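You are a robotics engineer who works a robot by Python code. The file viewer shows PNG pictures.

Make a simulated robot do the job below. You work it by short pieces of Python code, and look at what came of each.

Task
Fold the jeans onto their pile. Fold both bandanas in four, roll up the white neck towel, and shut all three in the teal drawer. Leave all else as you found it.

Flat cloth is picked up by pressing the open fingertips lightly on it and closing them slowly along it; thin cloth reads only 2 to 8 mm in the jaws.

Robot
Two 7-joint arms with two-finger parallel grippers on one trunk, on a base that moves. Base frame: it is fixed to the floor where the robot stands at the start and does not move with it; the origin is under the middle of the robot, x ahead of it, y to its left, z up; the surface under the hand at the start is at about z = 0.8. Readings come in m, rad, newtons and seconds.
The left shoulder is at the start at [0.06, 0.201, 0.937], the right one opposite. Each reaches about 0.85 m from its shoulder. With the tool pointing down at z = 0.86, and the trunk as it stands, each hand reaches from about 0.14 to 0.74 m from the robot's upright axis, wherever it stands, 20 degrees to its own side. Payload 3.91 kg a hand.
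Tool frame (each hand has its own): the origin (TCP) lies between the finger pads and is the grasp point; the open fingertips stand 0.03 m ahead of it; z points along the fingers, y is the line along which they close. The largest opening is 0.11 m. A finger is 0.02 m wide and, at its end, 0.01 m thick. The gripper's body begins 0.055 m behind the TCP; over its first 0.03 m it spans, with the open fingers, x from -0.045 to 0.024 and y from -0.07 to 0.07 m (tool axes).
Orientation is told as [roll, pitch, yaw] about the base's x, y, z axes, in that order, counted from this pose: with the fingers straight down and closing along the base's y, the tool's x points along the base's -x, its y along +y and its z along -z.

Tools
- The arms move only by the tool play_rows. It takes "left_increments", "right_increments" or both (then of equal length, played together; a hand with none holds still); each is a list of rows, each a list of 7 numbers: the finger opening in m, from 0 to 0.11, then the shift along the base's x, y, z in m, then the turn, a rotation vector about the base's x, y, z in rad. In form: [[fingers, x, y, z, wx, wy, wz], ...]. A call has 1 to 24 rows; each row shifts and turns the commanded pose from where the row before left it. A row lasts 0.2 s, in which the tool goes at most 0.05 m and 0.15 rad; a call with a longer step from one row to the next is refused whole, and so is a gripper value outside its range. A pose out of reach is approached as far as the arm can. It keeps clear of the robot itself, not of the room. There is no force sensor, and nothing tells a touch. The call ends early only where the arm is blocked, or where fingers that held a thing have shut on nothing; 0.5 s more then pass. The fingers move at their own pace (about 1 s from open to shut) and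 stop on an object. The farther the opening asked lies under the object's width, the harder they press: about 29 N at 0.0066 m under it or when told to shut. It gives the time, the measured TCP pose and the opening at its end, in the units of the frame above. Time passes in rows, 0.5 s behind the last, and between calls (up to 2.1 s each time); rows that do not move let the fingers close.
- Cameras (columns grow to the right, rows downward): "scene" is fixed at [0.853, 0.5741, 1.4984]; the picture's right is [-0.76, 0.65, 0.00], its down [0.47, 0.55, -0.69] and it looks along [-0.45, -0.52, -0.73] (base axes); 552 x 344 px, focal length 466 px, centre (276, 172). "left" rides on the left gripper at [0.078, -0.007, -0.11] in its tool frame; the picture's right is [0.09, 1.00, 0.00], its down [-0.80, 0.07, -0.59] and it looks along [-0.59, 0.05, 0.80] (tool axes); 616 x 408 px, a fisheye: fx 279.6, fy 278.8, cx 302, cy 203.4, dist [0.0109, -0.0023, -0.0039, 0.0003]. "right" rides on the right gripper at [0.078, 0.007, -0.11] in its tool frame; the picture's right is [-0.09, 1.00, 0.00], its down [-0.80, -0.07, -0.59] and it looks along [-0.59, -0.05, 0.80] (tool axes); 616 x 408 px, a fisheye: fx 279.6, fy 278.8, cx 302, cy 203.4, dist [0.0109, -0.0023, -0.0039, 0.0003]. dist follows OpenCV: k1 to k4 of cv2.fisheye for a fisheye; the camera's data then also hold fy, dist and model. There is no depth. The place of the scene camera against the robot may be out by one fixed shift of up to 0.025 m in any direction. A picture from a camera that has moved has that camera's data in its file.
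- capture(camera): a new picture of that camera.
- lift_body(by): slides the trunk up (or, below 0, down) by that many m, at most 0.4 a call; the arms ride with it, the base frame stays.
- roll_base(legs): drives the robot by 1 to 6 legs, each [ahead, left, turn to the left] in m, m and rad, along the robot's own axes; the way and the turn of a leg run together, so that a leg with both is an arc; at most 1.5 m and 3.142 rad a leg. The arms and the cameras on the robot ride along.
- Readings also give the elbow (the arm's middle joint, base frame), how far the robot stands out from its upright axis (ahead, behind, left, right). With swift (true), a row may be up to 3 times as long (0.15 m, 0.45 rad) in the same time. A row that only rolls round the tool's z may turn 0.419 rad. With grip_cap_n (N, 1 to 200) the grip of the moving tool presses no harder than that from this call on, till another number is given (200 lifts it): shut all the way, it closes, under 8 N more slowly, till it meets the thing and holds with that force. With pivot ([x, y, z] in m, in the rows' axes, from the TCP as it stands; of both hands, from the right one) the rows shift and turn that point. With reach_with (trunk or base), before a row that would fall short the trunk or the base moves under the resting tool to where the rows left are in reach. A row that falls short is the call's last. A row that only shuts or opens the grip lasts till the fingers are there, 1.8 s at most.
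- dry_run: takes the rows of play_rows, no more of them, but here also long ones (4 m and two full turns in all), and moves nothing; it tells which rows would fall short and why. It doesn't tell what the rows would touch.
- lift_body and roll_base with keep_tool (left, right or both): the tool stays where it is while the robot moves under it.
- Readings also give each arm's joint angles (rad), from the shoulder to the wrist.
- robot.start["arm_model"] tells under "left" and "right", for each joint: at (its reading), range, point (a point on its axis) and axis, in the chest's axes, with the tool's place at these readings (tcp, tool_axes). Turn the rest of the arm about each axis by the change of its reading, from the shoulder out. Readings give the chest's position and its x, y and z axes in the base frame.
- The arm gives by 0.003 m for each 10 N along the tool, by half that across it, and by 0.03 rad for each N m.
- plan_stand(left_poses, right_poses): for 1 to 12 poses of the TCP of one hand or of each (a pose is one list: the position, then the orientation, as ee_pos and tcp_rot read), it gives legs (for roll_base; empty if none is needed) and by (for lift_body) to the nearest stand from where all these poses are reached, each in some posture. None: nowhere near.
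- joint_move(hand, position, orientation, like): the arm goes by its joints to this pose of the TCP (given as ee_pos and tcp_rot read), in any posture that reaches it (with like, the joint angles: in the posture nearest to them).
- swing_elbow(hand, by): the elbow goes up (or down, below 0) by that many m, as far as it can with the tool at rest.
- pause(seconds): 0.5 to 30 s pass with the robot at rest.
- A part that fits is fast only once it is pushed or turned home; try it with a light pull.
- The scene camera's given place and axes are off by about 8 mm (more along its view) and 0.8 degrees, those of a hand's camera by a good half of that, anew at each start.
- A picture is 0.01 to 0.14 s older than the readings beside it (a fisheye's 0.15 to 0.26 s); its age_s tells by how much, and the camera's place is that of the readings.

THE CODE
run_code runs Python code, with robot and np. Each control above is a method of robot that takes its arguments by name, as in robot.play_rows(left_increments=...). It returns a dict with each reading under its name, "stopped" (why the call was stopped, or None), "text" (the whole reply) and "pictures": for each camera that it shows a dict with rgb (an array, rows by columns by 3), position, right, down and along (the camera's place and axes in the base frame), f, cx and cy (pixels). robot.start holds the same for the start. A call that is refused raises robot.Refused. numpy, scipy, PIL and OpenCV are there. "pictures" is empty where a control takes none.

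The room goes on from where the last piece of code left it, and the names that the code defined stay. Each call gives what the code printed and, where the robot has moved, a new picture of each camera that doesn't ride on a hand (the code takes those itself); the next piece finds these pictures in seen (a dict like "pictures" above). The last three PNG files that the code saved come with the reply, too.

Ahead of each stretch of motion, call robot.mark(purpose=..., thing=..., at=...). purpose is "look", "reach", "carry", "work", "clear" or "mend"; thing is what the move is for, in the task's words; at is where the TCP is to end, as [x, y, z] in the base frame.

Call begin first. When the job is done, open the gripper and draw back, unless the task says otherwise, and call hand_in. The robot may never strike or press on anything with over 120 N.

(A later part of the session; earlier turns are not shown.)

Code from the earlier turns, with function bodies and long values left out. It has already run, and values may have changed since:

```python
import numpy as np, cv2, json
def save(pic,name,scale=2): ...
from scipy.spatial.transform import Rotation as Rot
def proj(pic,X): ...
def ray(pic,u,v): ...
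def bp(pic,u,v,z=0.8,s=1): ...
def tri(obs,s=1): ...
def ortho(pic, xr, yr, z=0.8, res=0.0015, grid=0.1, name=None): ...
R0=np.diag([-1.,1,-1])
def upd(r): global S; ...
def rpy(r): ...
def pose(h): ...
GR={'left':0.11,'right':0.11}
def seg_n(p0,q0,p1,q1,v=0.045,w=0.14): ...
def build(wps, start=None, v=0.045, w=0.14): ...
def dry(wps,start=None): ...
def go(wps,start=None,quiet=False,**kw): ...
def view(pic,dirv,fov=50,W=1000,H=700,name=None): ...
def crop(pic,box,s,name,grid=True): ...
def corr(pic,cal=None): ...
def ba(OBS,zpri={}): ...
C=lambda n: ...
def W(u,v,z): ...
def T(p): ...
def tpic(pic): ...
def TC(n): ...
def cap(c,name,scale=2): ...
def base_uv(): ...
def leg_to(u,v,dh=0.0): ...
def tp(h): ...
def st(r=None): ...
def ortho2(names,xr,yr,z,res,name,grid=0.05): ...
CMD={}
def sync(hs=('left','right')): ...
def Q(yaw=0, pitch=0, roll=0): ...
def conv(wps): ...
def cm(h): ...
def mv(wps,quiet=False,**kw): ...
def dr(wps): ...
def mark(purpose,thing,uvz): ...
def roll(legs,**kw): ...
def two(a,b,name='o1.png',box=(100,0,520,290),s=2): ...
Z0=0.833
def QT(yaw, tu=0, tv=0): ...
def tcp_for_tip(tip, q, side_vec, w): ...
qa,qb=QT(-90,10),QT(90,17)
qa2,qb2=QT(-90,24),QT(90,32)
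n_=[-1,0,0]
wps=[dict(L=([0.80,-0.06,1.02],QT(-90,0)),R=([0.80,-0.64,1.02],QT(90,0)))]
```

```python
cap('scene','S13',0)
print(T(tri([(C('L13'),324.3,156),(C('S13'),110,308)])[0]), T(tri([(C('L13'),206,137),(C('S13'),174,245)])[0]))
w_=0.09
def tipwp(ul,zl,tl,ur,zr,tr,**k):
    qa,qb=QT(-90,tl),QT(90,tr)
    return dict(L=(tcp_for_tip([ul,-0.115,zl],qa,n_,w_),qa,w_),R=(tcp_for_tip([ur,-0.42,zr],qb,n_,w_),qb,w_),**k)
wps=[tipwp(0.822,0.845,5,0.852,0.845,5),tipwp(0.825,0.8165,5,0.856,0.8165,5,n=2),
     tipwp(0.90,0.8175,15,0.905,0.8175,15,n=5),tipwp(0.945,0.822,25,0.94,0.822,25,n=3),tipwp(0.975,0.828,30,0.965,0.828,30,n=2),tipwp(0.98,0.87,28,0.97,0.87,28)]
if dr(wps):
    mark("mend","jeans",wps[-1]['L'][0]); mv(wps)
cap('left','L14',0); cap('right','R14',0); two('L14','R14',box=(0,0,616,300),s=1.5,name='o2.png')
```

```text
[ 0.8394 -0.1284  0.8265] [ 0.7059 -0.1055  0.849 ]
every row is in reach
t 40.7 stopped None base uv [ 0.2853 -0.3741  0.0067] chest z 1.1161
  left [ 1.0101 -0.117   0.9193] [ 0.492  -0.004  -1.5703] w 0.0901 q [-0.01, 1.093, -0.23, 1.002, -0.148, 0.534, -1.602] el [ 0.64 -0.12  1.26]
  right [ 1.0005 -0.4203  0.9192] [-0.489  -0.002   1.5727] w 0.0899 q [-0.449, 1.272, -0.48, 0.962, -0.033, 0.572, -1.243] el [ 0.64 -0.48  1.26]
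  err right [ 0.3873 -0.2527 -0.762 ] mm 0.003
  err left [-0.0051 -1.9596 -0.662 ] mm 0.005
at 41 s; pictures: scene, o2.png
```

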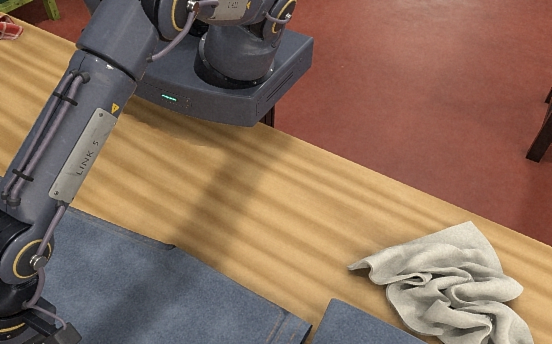

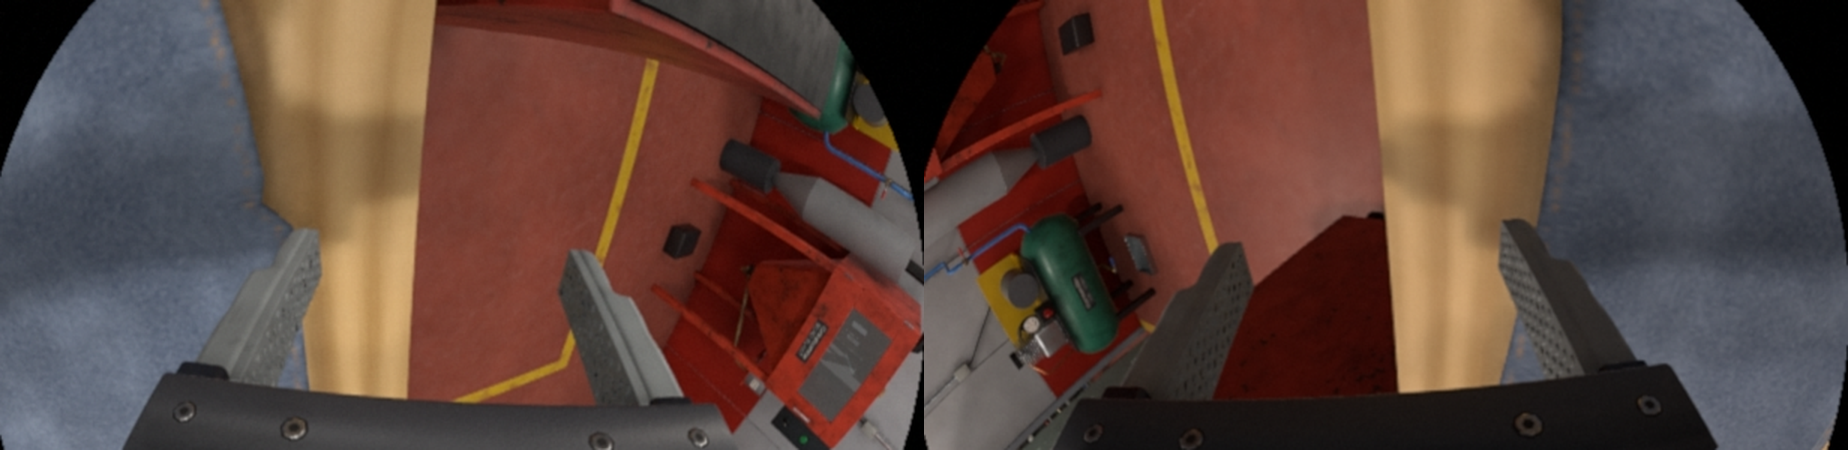

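```python
wps=[dict(L=([0.76,-0.075,1.08],QT(0,0),0.06),R=([0.82,-0.86,1.02],QT(0,0),0.055))]
if dr(wps):
    mark("reach","jeans",wps[-1]['R'][0]); mv(wps)
cap('left','L15',2); cap('right','R15',2)
ortho2(['L15','R15'],[(0.6,1.1)]*2,[(-0.45,0.3),(-1.25,-0.5)],0.815,0.001,'o1.png')
```

```text
every row is in reach
t 43.8 stopped None base uv [ 0.2853 -0.3741  0.0067] chest z 1.1168
  left [ 0.7604 -0.0779  1.0788] [-0.003  -0.003   0.0057] w 0.0601 q [-0.525, 0.515, -0.852, 1.581, 0.051, 1.112, -0.264] el [ 0.49 -0.15  1.42]
  right [ 0.8213 -0.8606  1.0184] [ 0.002  -0.005   0.0027] w 0.0548 q [0.079, 0.812, -0.798, 1.061, 0.286, 1.225, -0.695] el [ 0.59 -0.67  1.33]
  err right [ 1.3116 -0.5807 -1.6   ] mm 0.006
  err left [ 0.3694 -2.9062 -1.2   ] mm 0.007
at 44 s; pictures: scene, L15.png, R15.png, o1.png
```

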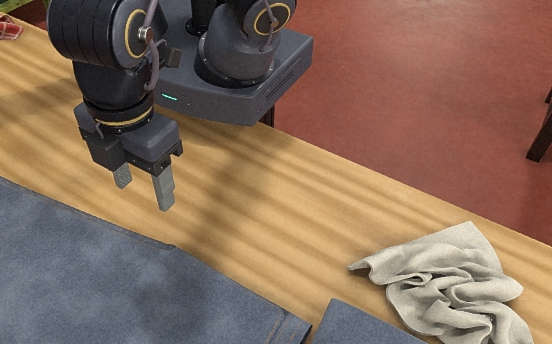

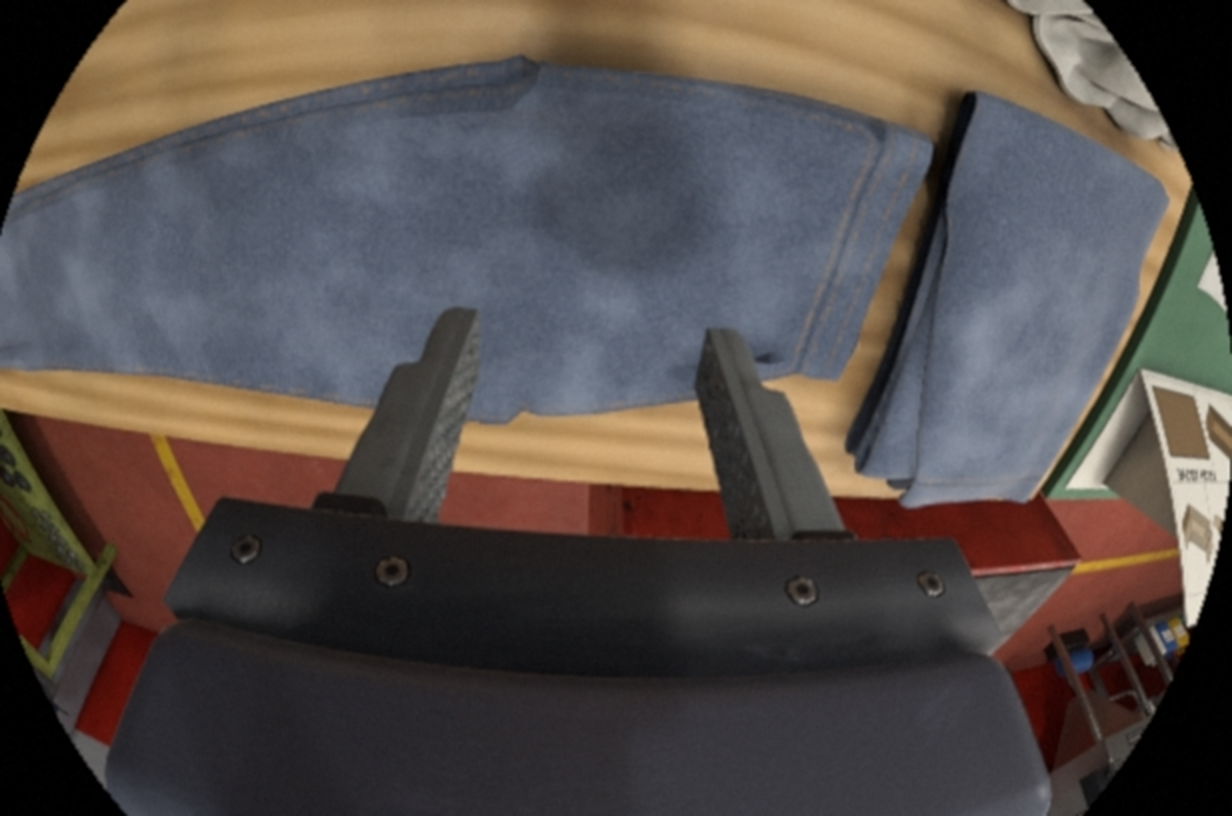

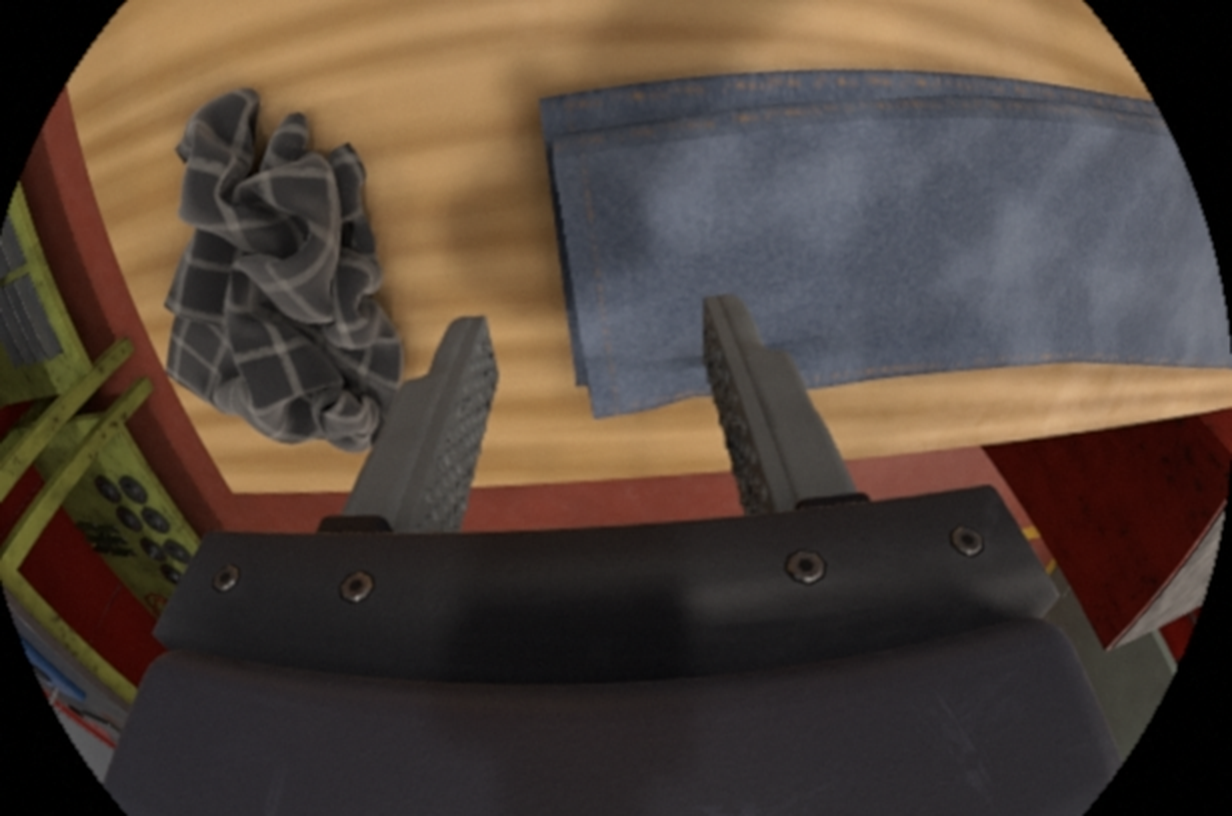

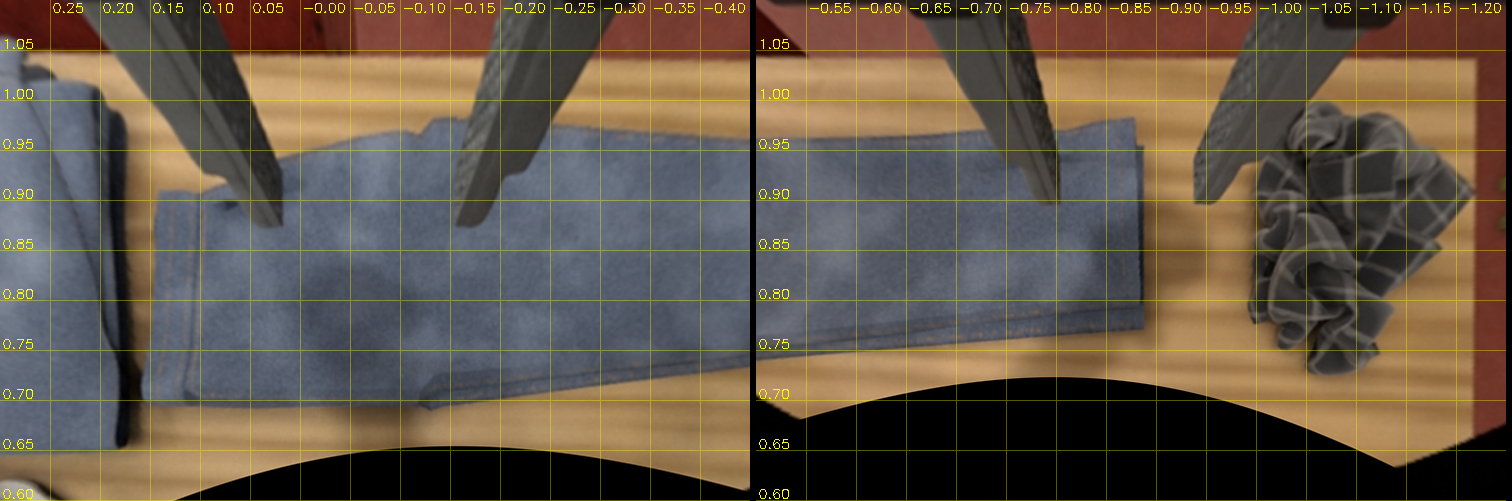

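```python
def edge_pose(pin,d,w,zin,dz,yaw,tmax=10,t0=None):
    # pin: (u,v) of the inner finger's pad face; d: unit (u,v) pointing into the cloth; dz: how much lower the outer tip is
    t=min(tmax,np.degrees(np.arcsin(min(1,dz/(w+0.004))))) if t0 is None else t0
    q=QT(yaw,t*d[0],t*d[1]); M=q.as_matrix()@R0; y=M[:,1]*np.sign(M[:2,1]@np.array(d))
    return np.array([pin[0],pin[1],zin])-0.03*M[:,2]-(w/2)*y,q
def edge_close(pin,d,w0,zin,dz,yaw,wend=0.008,step=0.0075,tmax=10):
    out=[]; n=int(np.ceil(w0/step))
    for i in range(1,n+1):
        w=w0*(1-i/n); p,q=edge_pose(pin,d,max(w,wend),zin,dz,yaw,tmax); out.append((p,q,w))
    return out
pin=(0.877,-0.835); d=(0,1)
p,q=edge_pose(pin,d,0.06,0.8035,0.0045,0)
wps=[dict(R=(p+[0,0,0.03],q,0.06)),dict(R=(p,q),n=3)]
if dr(wps):
    mark("reach","jeans",p); mv(wps)
cap('right','R16',2)
```

```text
every row is in reach
t 45.5 stopped None base uv [ 0.2853 -0.3741  0.0067] chest z 1.1177
  left [ 0.7594 -0.0776  1.0794] [-0.003  -0.003   0.0037] w 0.0601 q [-0.524, 0.513, -0.852, 1.583, 0.049, 1.11, -0.265] el [ 0.49 -0.15  1.42]
  right [ 0.8781 -0.8679  0.8332] [ 0.073  -0.003   0.0027] w 0.0598 q [0.356, 1.272, -0.658, 0.641, 0.424, 1.168, -0.668] el [ 0.65 -0.71  1.17]
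  err right [ 1.0835 -0.9022  1.8836] mm 0.005
at 45 s; pictures: scene, R16.png
```

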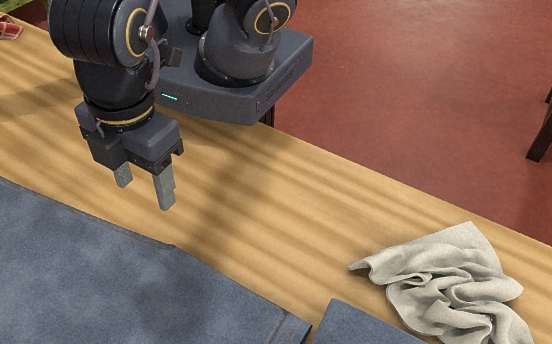

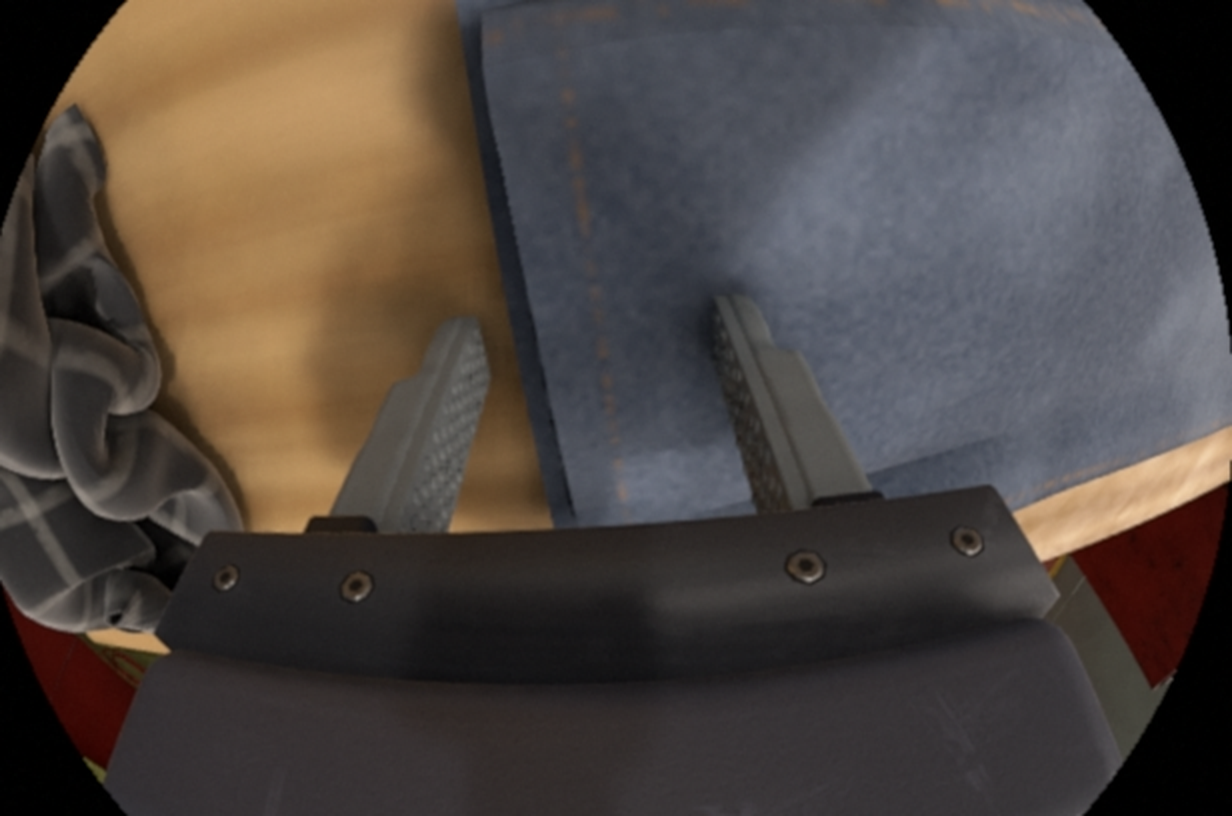

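```python
cl=edge_close(pin,d,0.06,0.8040,0.0045,0)
mark("work","jeans",cl[-1][0])
wps=[dict(R=c) for c in cl]+[dict(R=cl[-1],n=2),dict(R=(cl[-1][0]+[0,0.02,0.06],QT(0,0,0)),n=3)]
mv(wps)
cap('right','R17',2)
```

```text
t 48.4 stopped None base uv [ 0.2853 -0.3741  0.0067] chest z 1.1166
  left [ 0.7601 -0.0774  1.0792] [-0.003  -0.003   0.0037] w 0.0601 q [-0.525, 0.511, -0.852, 1.581, 0.049, 1.114, -0.264] el [ 0.49 -0.15  1.42]
  right [ 0.878  -0.8247  0.892 ] [0.     0.     0.0037] w 0.009 q [0.141, 1.121, -0.745, 0.902, 0.391, 1.098, -0.614] el [ 0.65 -0.67  1.24]
  err right [ 0.9692 -0.5266 -0.8496] mm 0.004
at 49 s; pictures: scene, R17.png
```

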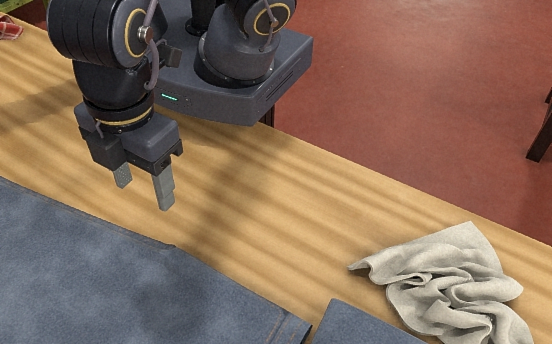

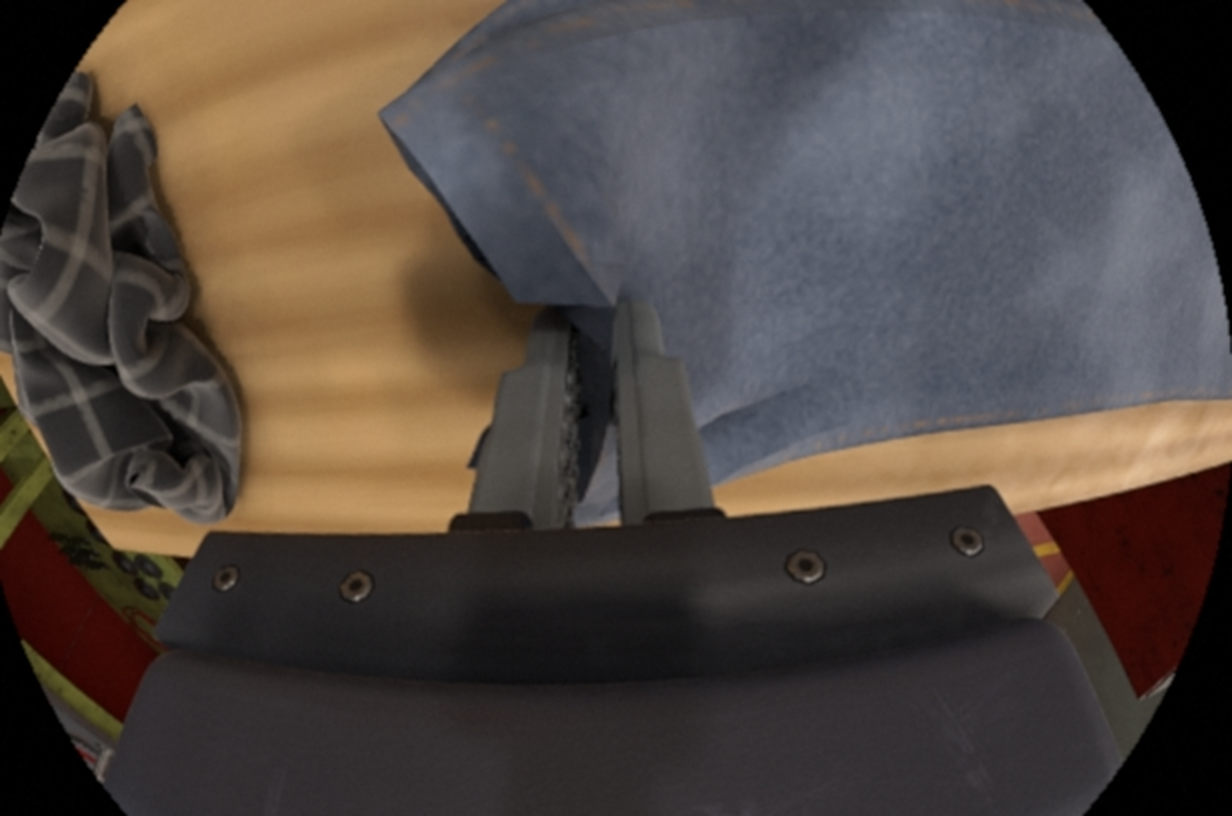

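```python
def tipc(tip,q): return np.array(tip,float)-0.03*(q.as_matrix()@R0)[:,2]
def TW(u,v,z,q,g=None): return (tipc([u,v,z],q),q,g)
mark("work","jeans",[0.862,-0.27,0.86])
mv([dict(R=TW(0.876,-0.76,0.943,QT(0,0,0)),v=0.035),dict(R=TW(0.874,-0.68,1.003,QT(0,0,-8)),v=0.035)],quiet=True)
roll([[0,0.21,0]])
wps=[dict(R=TW(0.868,-0.39,0.95,QT(0,0,-28)),v=0.035),dict(R=TW(0.864,-0.325,0.885,QT(0,0,-44)),v=0.035),dict(R=TW(0.862,-0.295,0.843,QT(0,0,-52)),v=0.025)]
if dr(wps): mv(wps)
cap('right','R18',2); cap('left','L18',2)
```

```text
t 52.5 stopped None base uv [ 0.2824 -0.1639  0.0067] chest z 1.1169
  left [0.7585 0.1368 1.0787] [-0.002  -0.002   0.0037] w 0.0601 q [-0.527, 0.515, -0.852, 1.581, 0.047, 1.112, -0.262] el [0.48 0.06 1.42]
  right [ 0.8731 -0.462   1.0316] [-0.138  -0.003   0.0057] w 0.0088 q [-0.391, 0.927, -0.918, 1.164, 0.234, 1.171, -0.304] el [ 0.59 -0.33  1.34]
every row is in reach
t 55.4 stopped None base uv [ 0.2824 -0.1638  0.0067] chest z 1.1172
  left [0.7586 0.1372 1.0786] [-0.002  -0.002   0.0037] w 0.0601 q [-0.527, 0.515, -0.852, 1.583, 0.047, 1.112, -0.264] el [0.48 0.06 1.42]
  right [ 0.8626 -0.2722  0.8599] [-0.902   0.004   0.0037] w 0.0082 q [-0.744, 1.749, -1.084, 0.881, 0.051, 1.309, 0.435] el [ 0.59 -0.13  1.14]
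  err right [ 0.6199 -0.8597 -1.5698] mm 0.008
at 56 s; pictures: scene, R18.png, L18.png
```

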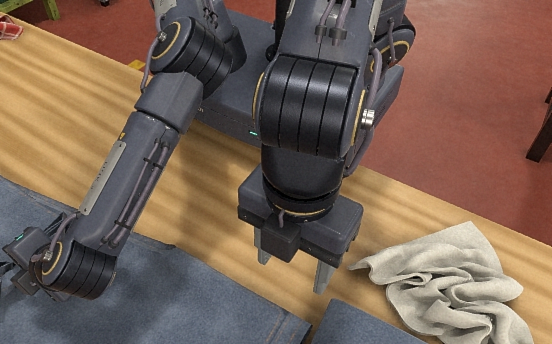

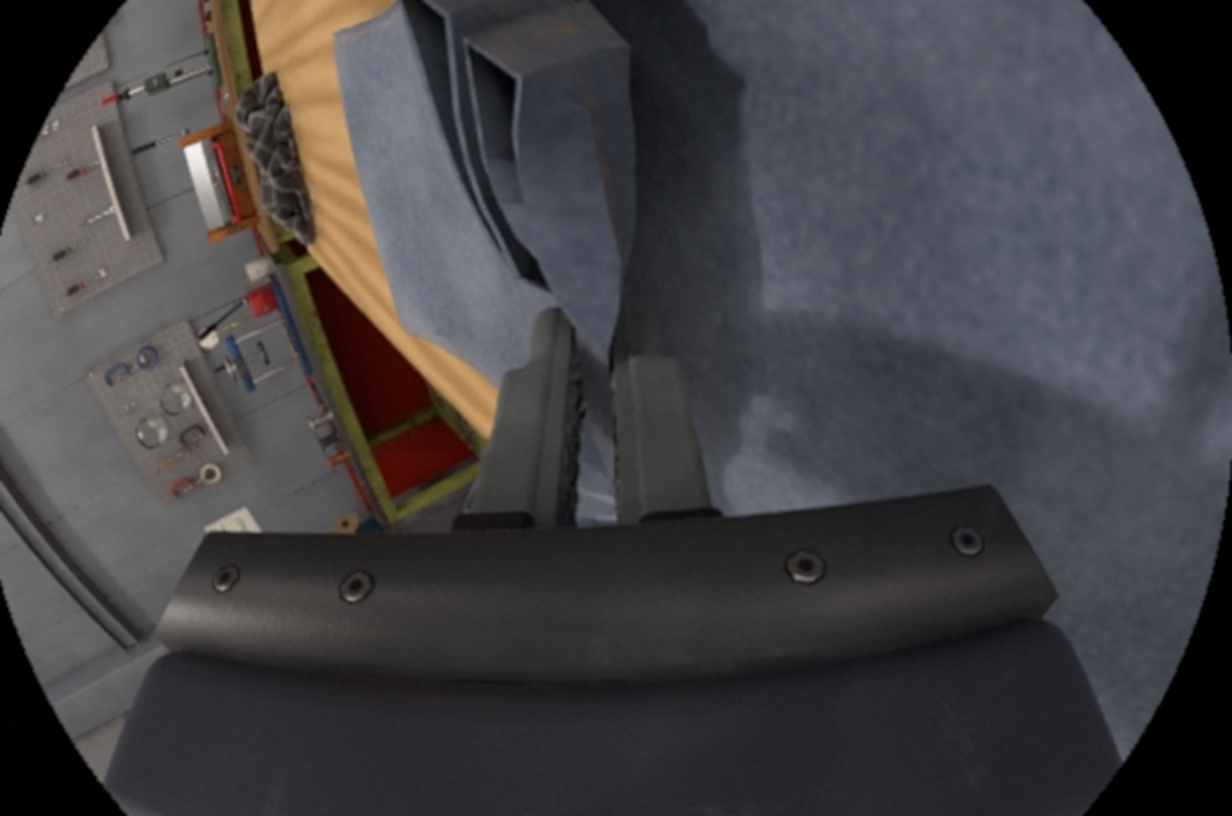

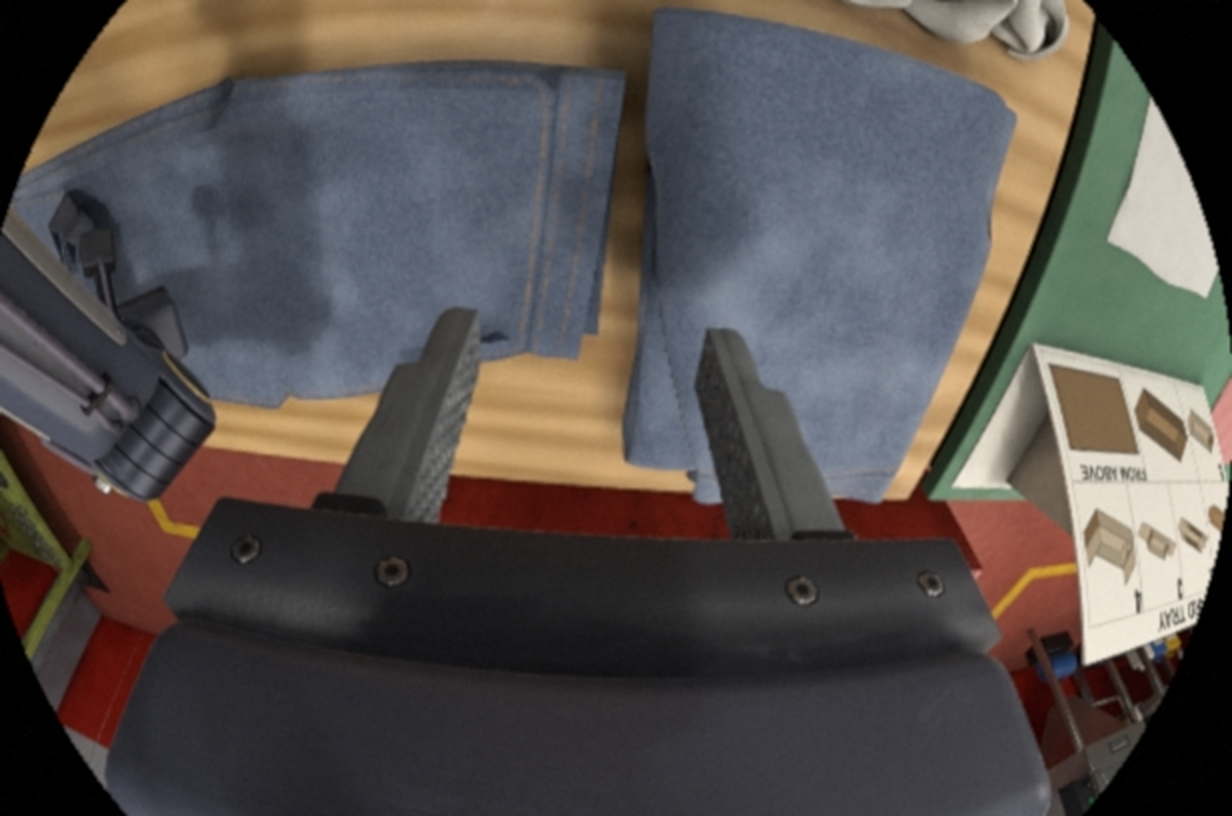

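```python
p,q=cm('right')
mark("clear","jeans",[0.76,-0.42,1.08])
wps=[dict(R=(p+[0,-0.002,0.008],None,0.035),n=3,ramp=True),dict(R=(p+[0,0.055,0.018],QT(0,0,-48)),n=3),dict(R=(p+[-0.01,0.065,0.09],QT(0,0,-35))),dict(R=([0.76,-0.42,1.08],QT(0,0,0),0.06))]
if dr(wps): mv(wps)
cap('right','R19',2); cap('left','L19',0)
ortho2(['L19','R19'],[(0.6,1.1)]*2,[(-0.35,0.5),(-0.75,0.0)],0.82,0.001,'o1.png')
```

```text
every row is in reach
t 59.6 stopped None base uv [ 0.2824 -0.1638  0.0067] chest z 1.1169
  left [0.7588 0.1368 1.0786] [-0.002  -0.002   0.0037] w 0.0601 q [-0.525, 0.517, -0.852, 1.58, 0.049, 1.114, -0.264] el [0.49 0.06 1.42]
  right [ 0.761  -0.4214  1.079 ] [ 0.002  -0.005   0.0037] w 0.0601 q [-0.707, 0.599, -1.038, 1.614, 0.19, 1.112, -0.297] el [ 0.49 -0.34  1.42]
  err right [ 1.0191 -1.376  -1.    ] mm 0.007
at 60 s; pictures: scene, R19.png, o1.png
```

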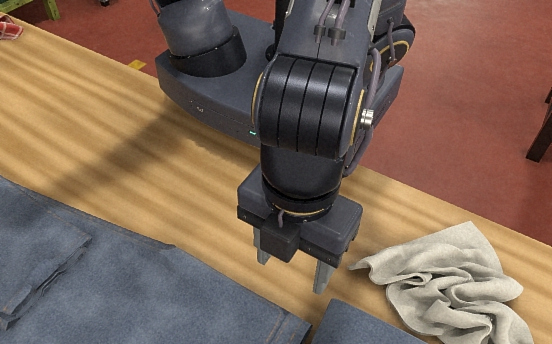

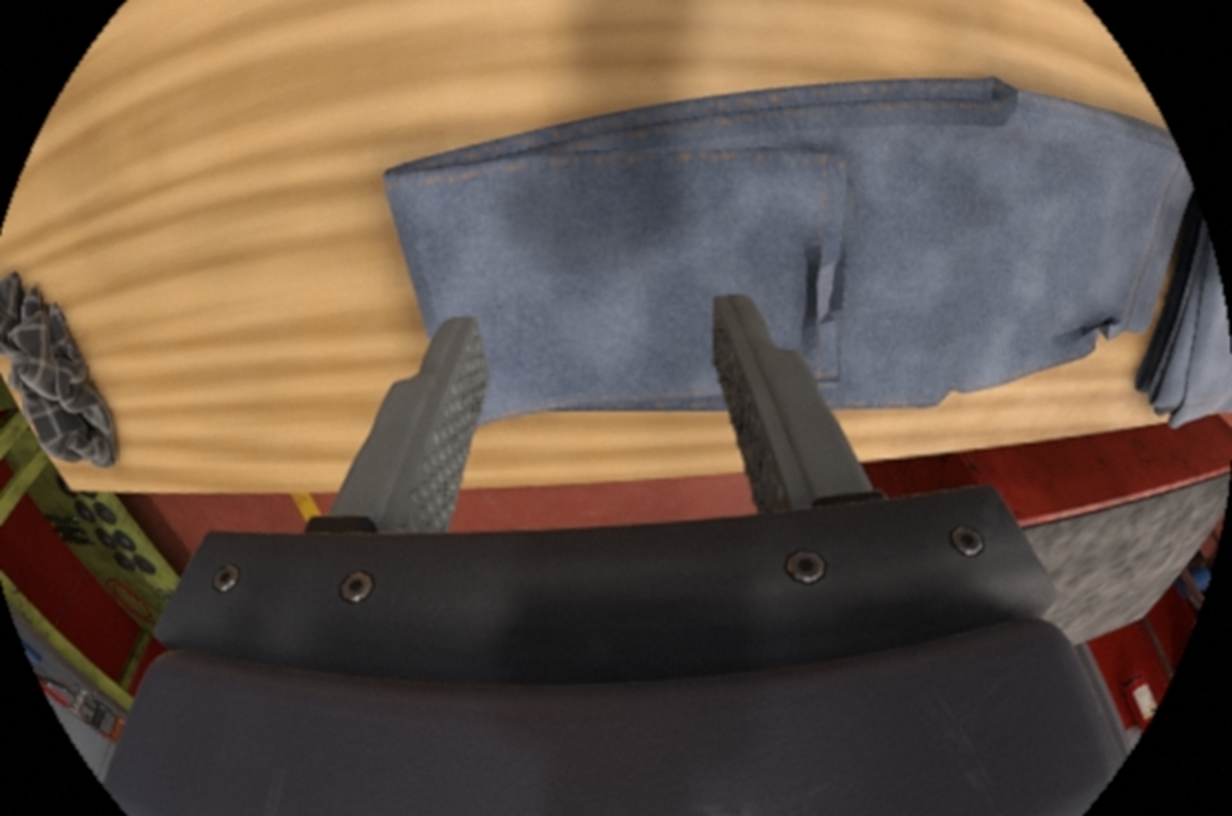

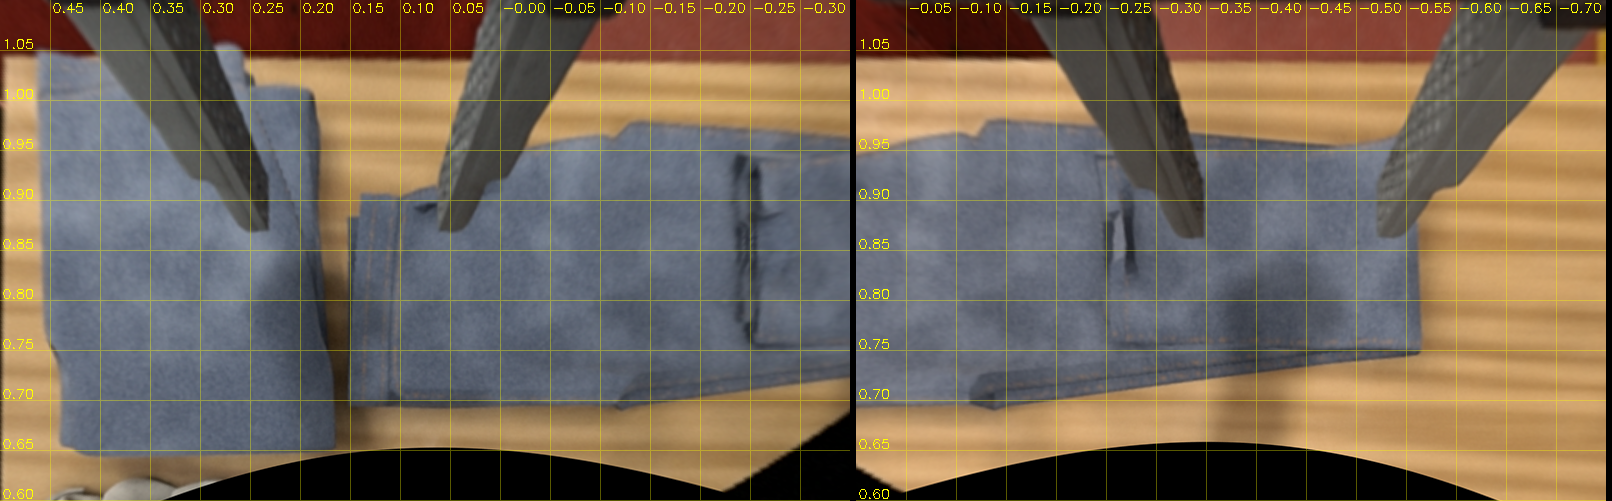

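```python
mark("reach","jeans",[0.82,0.122,0.835])
mv([dict(L=([0.82,0.122,0.905],QT(0,0,-3),0.06))])
cap('left','L20',2)
ortho2(['L20','L20'],[(0.68,1.0)]*2,[(0.0,0.3),(0.0,0.3)],0.808,0.0005,'o1.png',grid=0.02)
```

```text
t 61.1 stopped None base uv [ 0.2824 -0.1638  0.0067] chest z 1.1165
  left [0.8201 0.1186 0.9036] [-0.052   0.      0.0037] w 0.0601 q [-0.216, 0.929, -0.634, 1.457, 0.278, 0.819, -0.374] el [0.6  0.06 1.33]
  right [ 0.7606 -0.4219  1.0786] [ 0.     -0.005   0.0027] w 0.0601 q [-0.709, 0.597, -1.04, 1.616, 0.187, 1.11, -0.295] el [ 0.49 -0.34  1.42]
  err left [ 0.1438 -3.376  -1.4   ] mm 0.004
at 61 s; pictures: scene, L20.png, o1.png
```

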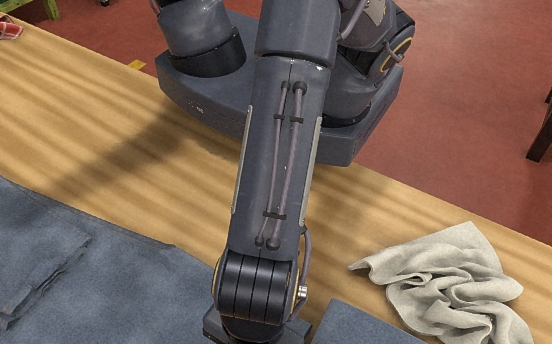

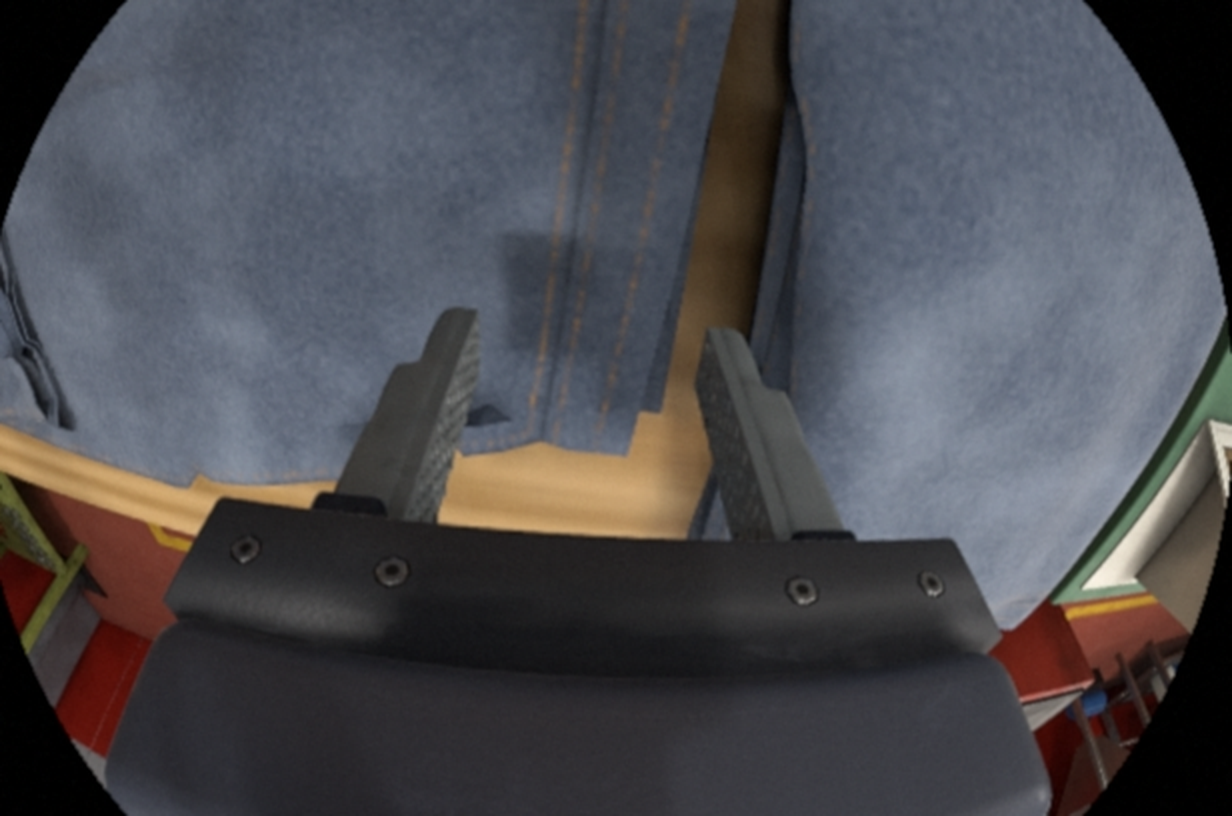

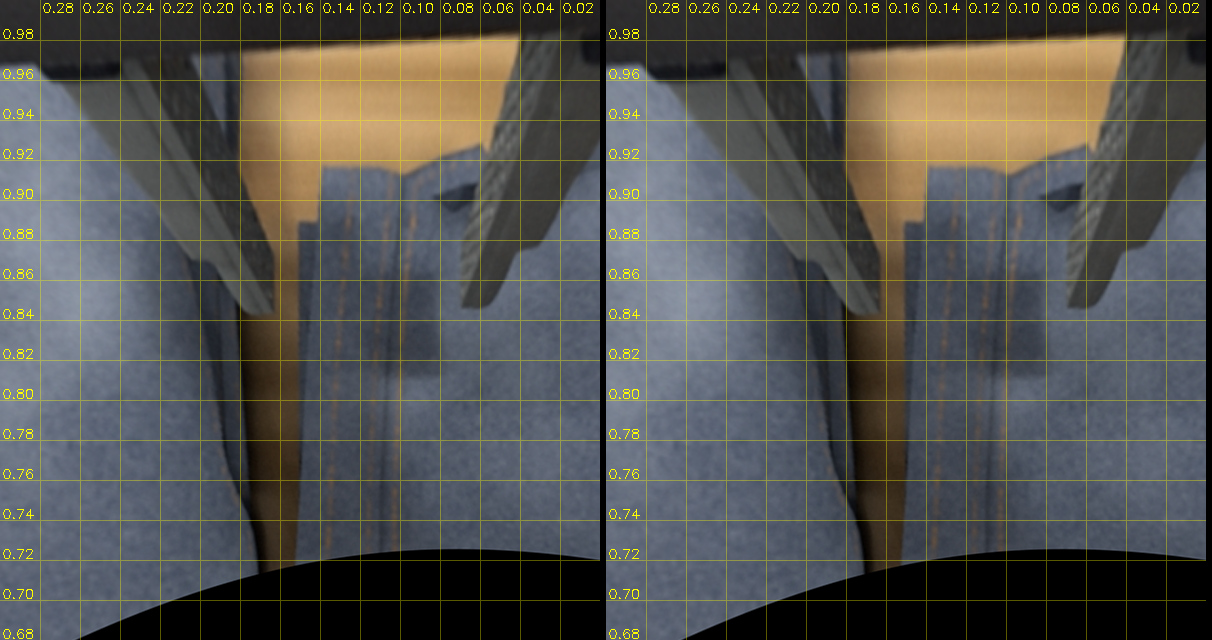

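```python
def sync2(hs=('left','right')):
    for h in hs:
        p,q=pose(h); CMD[h]=[p+[0,0,0.001],q,GR[h]]
sync2()
pin=(0.812,0.093); d=(0,-1)
p,q=edge_pose(pin,d,0.06,0.8035,0.004,0)
cl=edge_close(pin,d,0.06,0.8040,0.0045,0)
mark("reach","jeans",p)
mv([dict(L=(p+[0,0,0.025],q,0.06),v=0.03),dict(L=(p,q),n=3)])
mark("work","jeans",cl[-1][0])
mv([dict(L=c) for c in cl]+[dict(L=cl[-1],n=2),dict(L=(cl[-1][0]+[0,-0.02,0.06],QT(0,0,0)),n=3)])
cap('left','L21',2); cap('right','R21',2)
```

```text
t 62.6 stopped None base uv [ 0.2825 -0.164   0.0067] chest z 1.1164
  left [0.8127 0.1216 0.834 ] [-0.058  -0.003   0.0007] w 0.059 q [-0.115, 1.047, -0.56, 1.459, 0.311, 0.674, -0.422] el [0.63 0.07 1.29]
  right [ 0.7606 -0.4228  1.0783] [ 0.002  -0.005   0.0027] w 0.0601 q [-0.707, 0.599, -1.04, 1.614, 0.188, 1.11, -0.295] el [ 0.49 -0.34  1.42]
  err left [ 0.7031 -3.2265  2.4337] mm 0.005
t 65.6 stopped None base uv [ 0.2824 -0.1638  0.0067] chest z 1.1172
  left [0.8123 0.0823 0.8934] [0.     0.     0.0007] w 0.0113 q [-0.33, 0.97, -0.665, 1.522, 0.276, 0.75, -0.286] el [0.6  0.02 1.33]
  right [ 0.7607 -0.4221  1.0785] [ 0.     -0.005   0.0027] w 0.0601 q [-0.707, 0.599, -1.04, 1.616, 0.188, 1.108, -0.295] el [ 0.49 -0.34  1.42]
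  err left [0.2785 0.1678 0.5504] mm 0.001
at 66 s; pictures: scene, L21.png, R21.png
```

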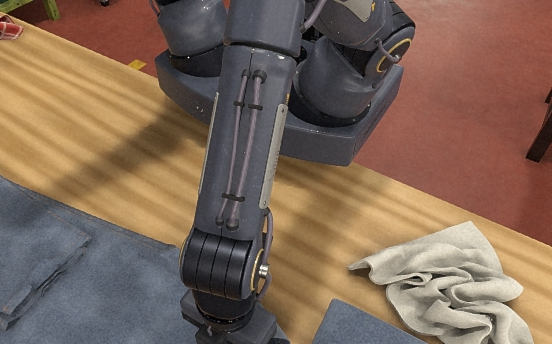

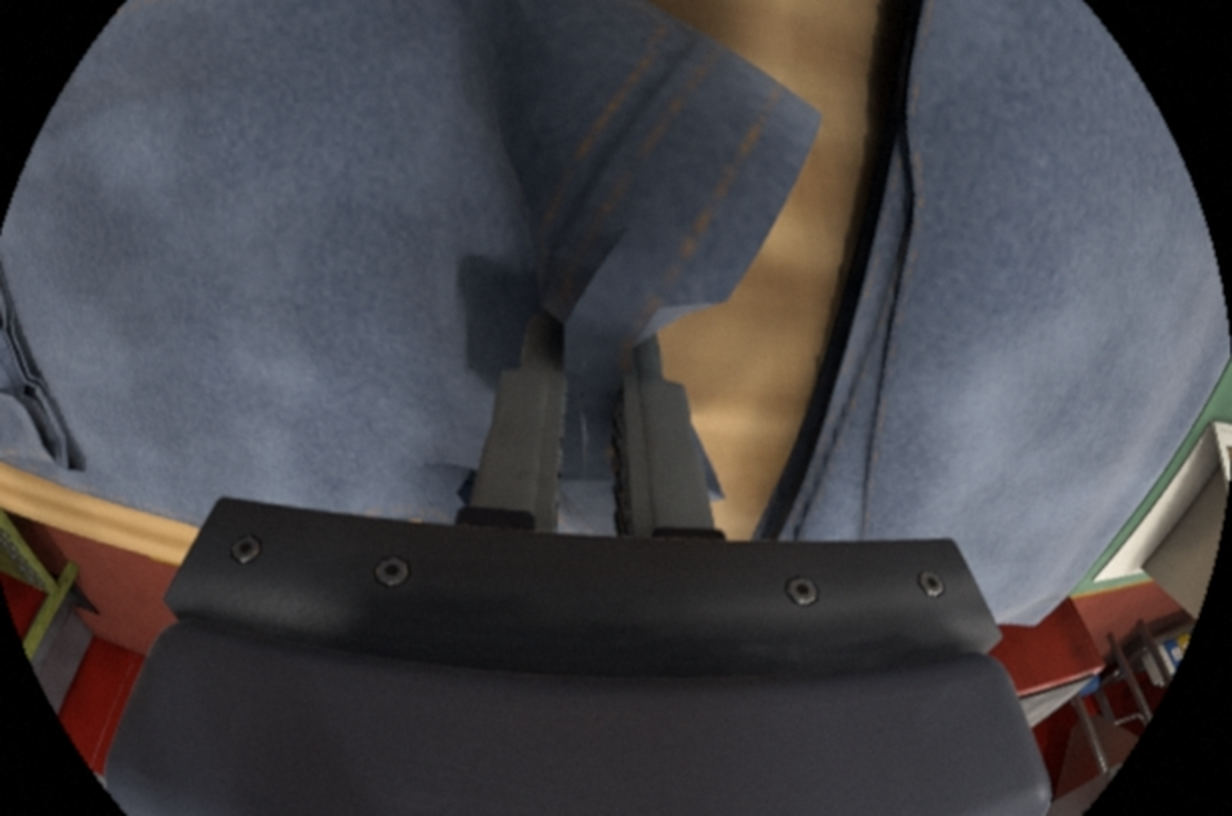

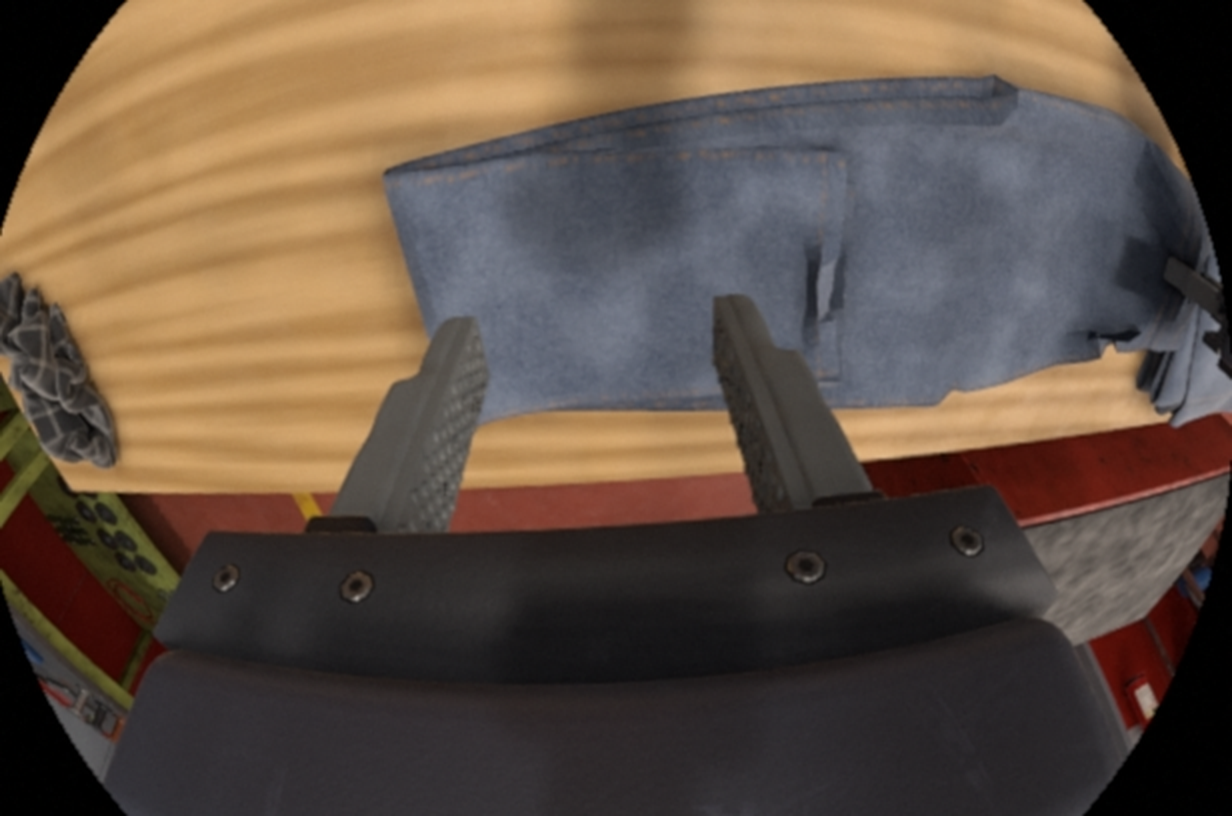

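```python
mark("work","jeans",[0.825,-0.52,0.876])
mv([dict(L=TW(0.813,0.03,0.935,QT(0,0,0)),R=([0.74,-0.51,1.08],),v=0.035),dict(L=TW(0.815,-0.03,0.993,QT(0,0,8)),R=([0.72,-0.60,1.08],),v=0.035)],quiet=True)
roll([[0,-0.35,0]])
wps=[dict(L=TW(0.821,-0.45,0.925,QT(0,0,36)),v=0.035),dict(L=TW(0.825,-0.497,0.86,QT(0,0,52)),v=0.025)]
if dr(wps): mv(wps)
cap('left','L22',2); cap('right','R22',2)
```

```text
t 71.1 stopped None base uv [ 0.2838 -0.512   0.0117] chest z 1.1171
  left [ 0.8172 -0.3837  1.0226] [ 0.136  -0.002   0.0007] w 0.0113 q [-0.749, 0.908, -0.799, 1.419, 0.136, 1.08, 0.084] el [ 0.54 -0.41  1.37]
  right [ 0.7232 -0.9493  1.0794] [-0.     -0.005   0.0037] w 0.0601 q [-0.307, 0.489, -1.049, 1.52, 0.159, 1.14, -0.686] el [ 0.5  -0.77  1.41]
every row is in reach
t 73.3 stopped None base uv [ 0.2838 -0.512   0.0117] chest z 1.1171
  left [ 0.8245 -0.5218  0.8783] [ 0.908  -0.005   0.0027] w 0.0111 q [-0.846, 1.768, -0.887, 0.66, -0.059, 1.595, 0.613] el [ 0.57 -0.57  1.14]
  right [ 0.7232 -0.9511  1.0787] [ 0.002  -0.005   0.0027] w 0.0601 q [-0.307, 0.489, -1.049, 1.52, 0.159, 1.14, -0.686] el [ 0.5  -0.77  1.41]
  err left [-0.5471 -1.1481 -0.1698] mm 0.006
at 74 s; pictures: scene, L22.png, R22.png
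```

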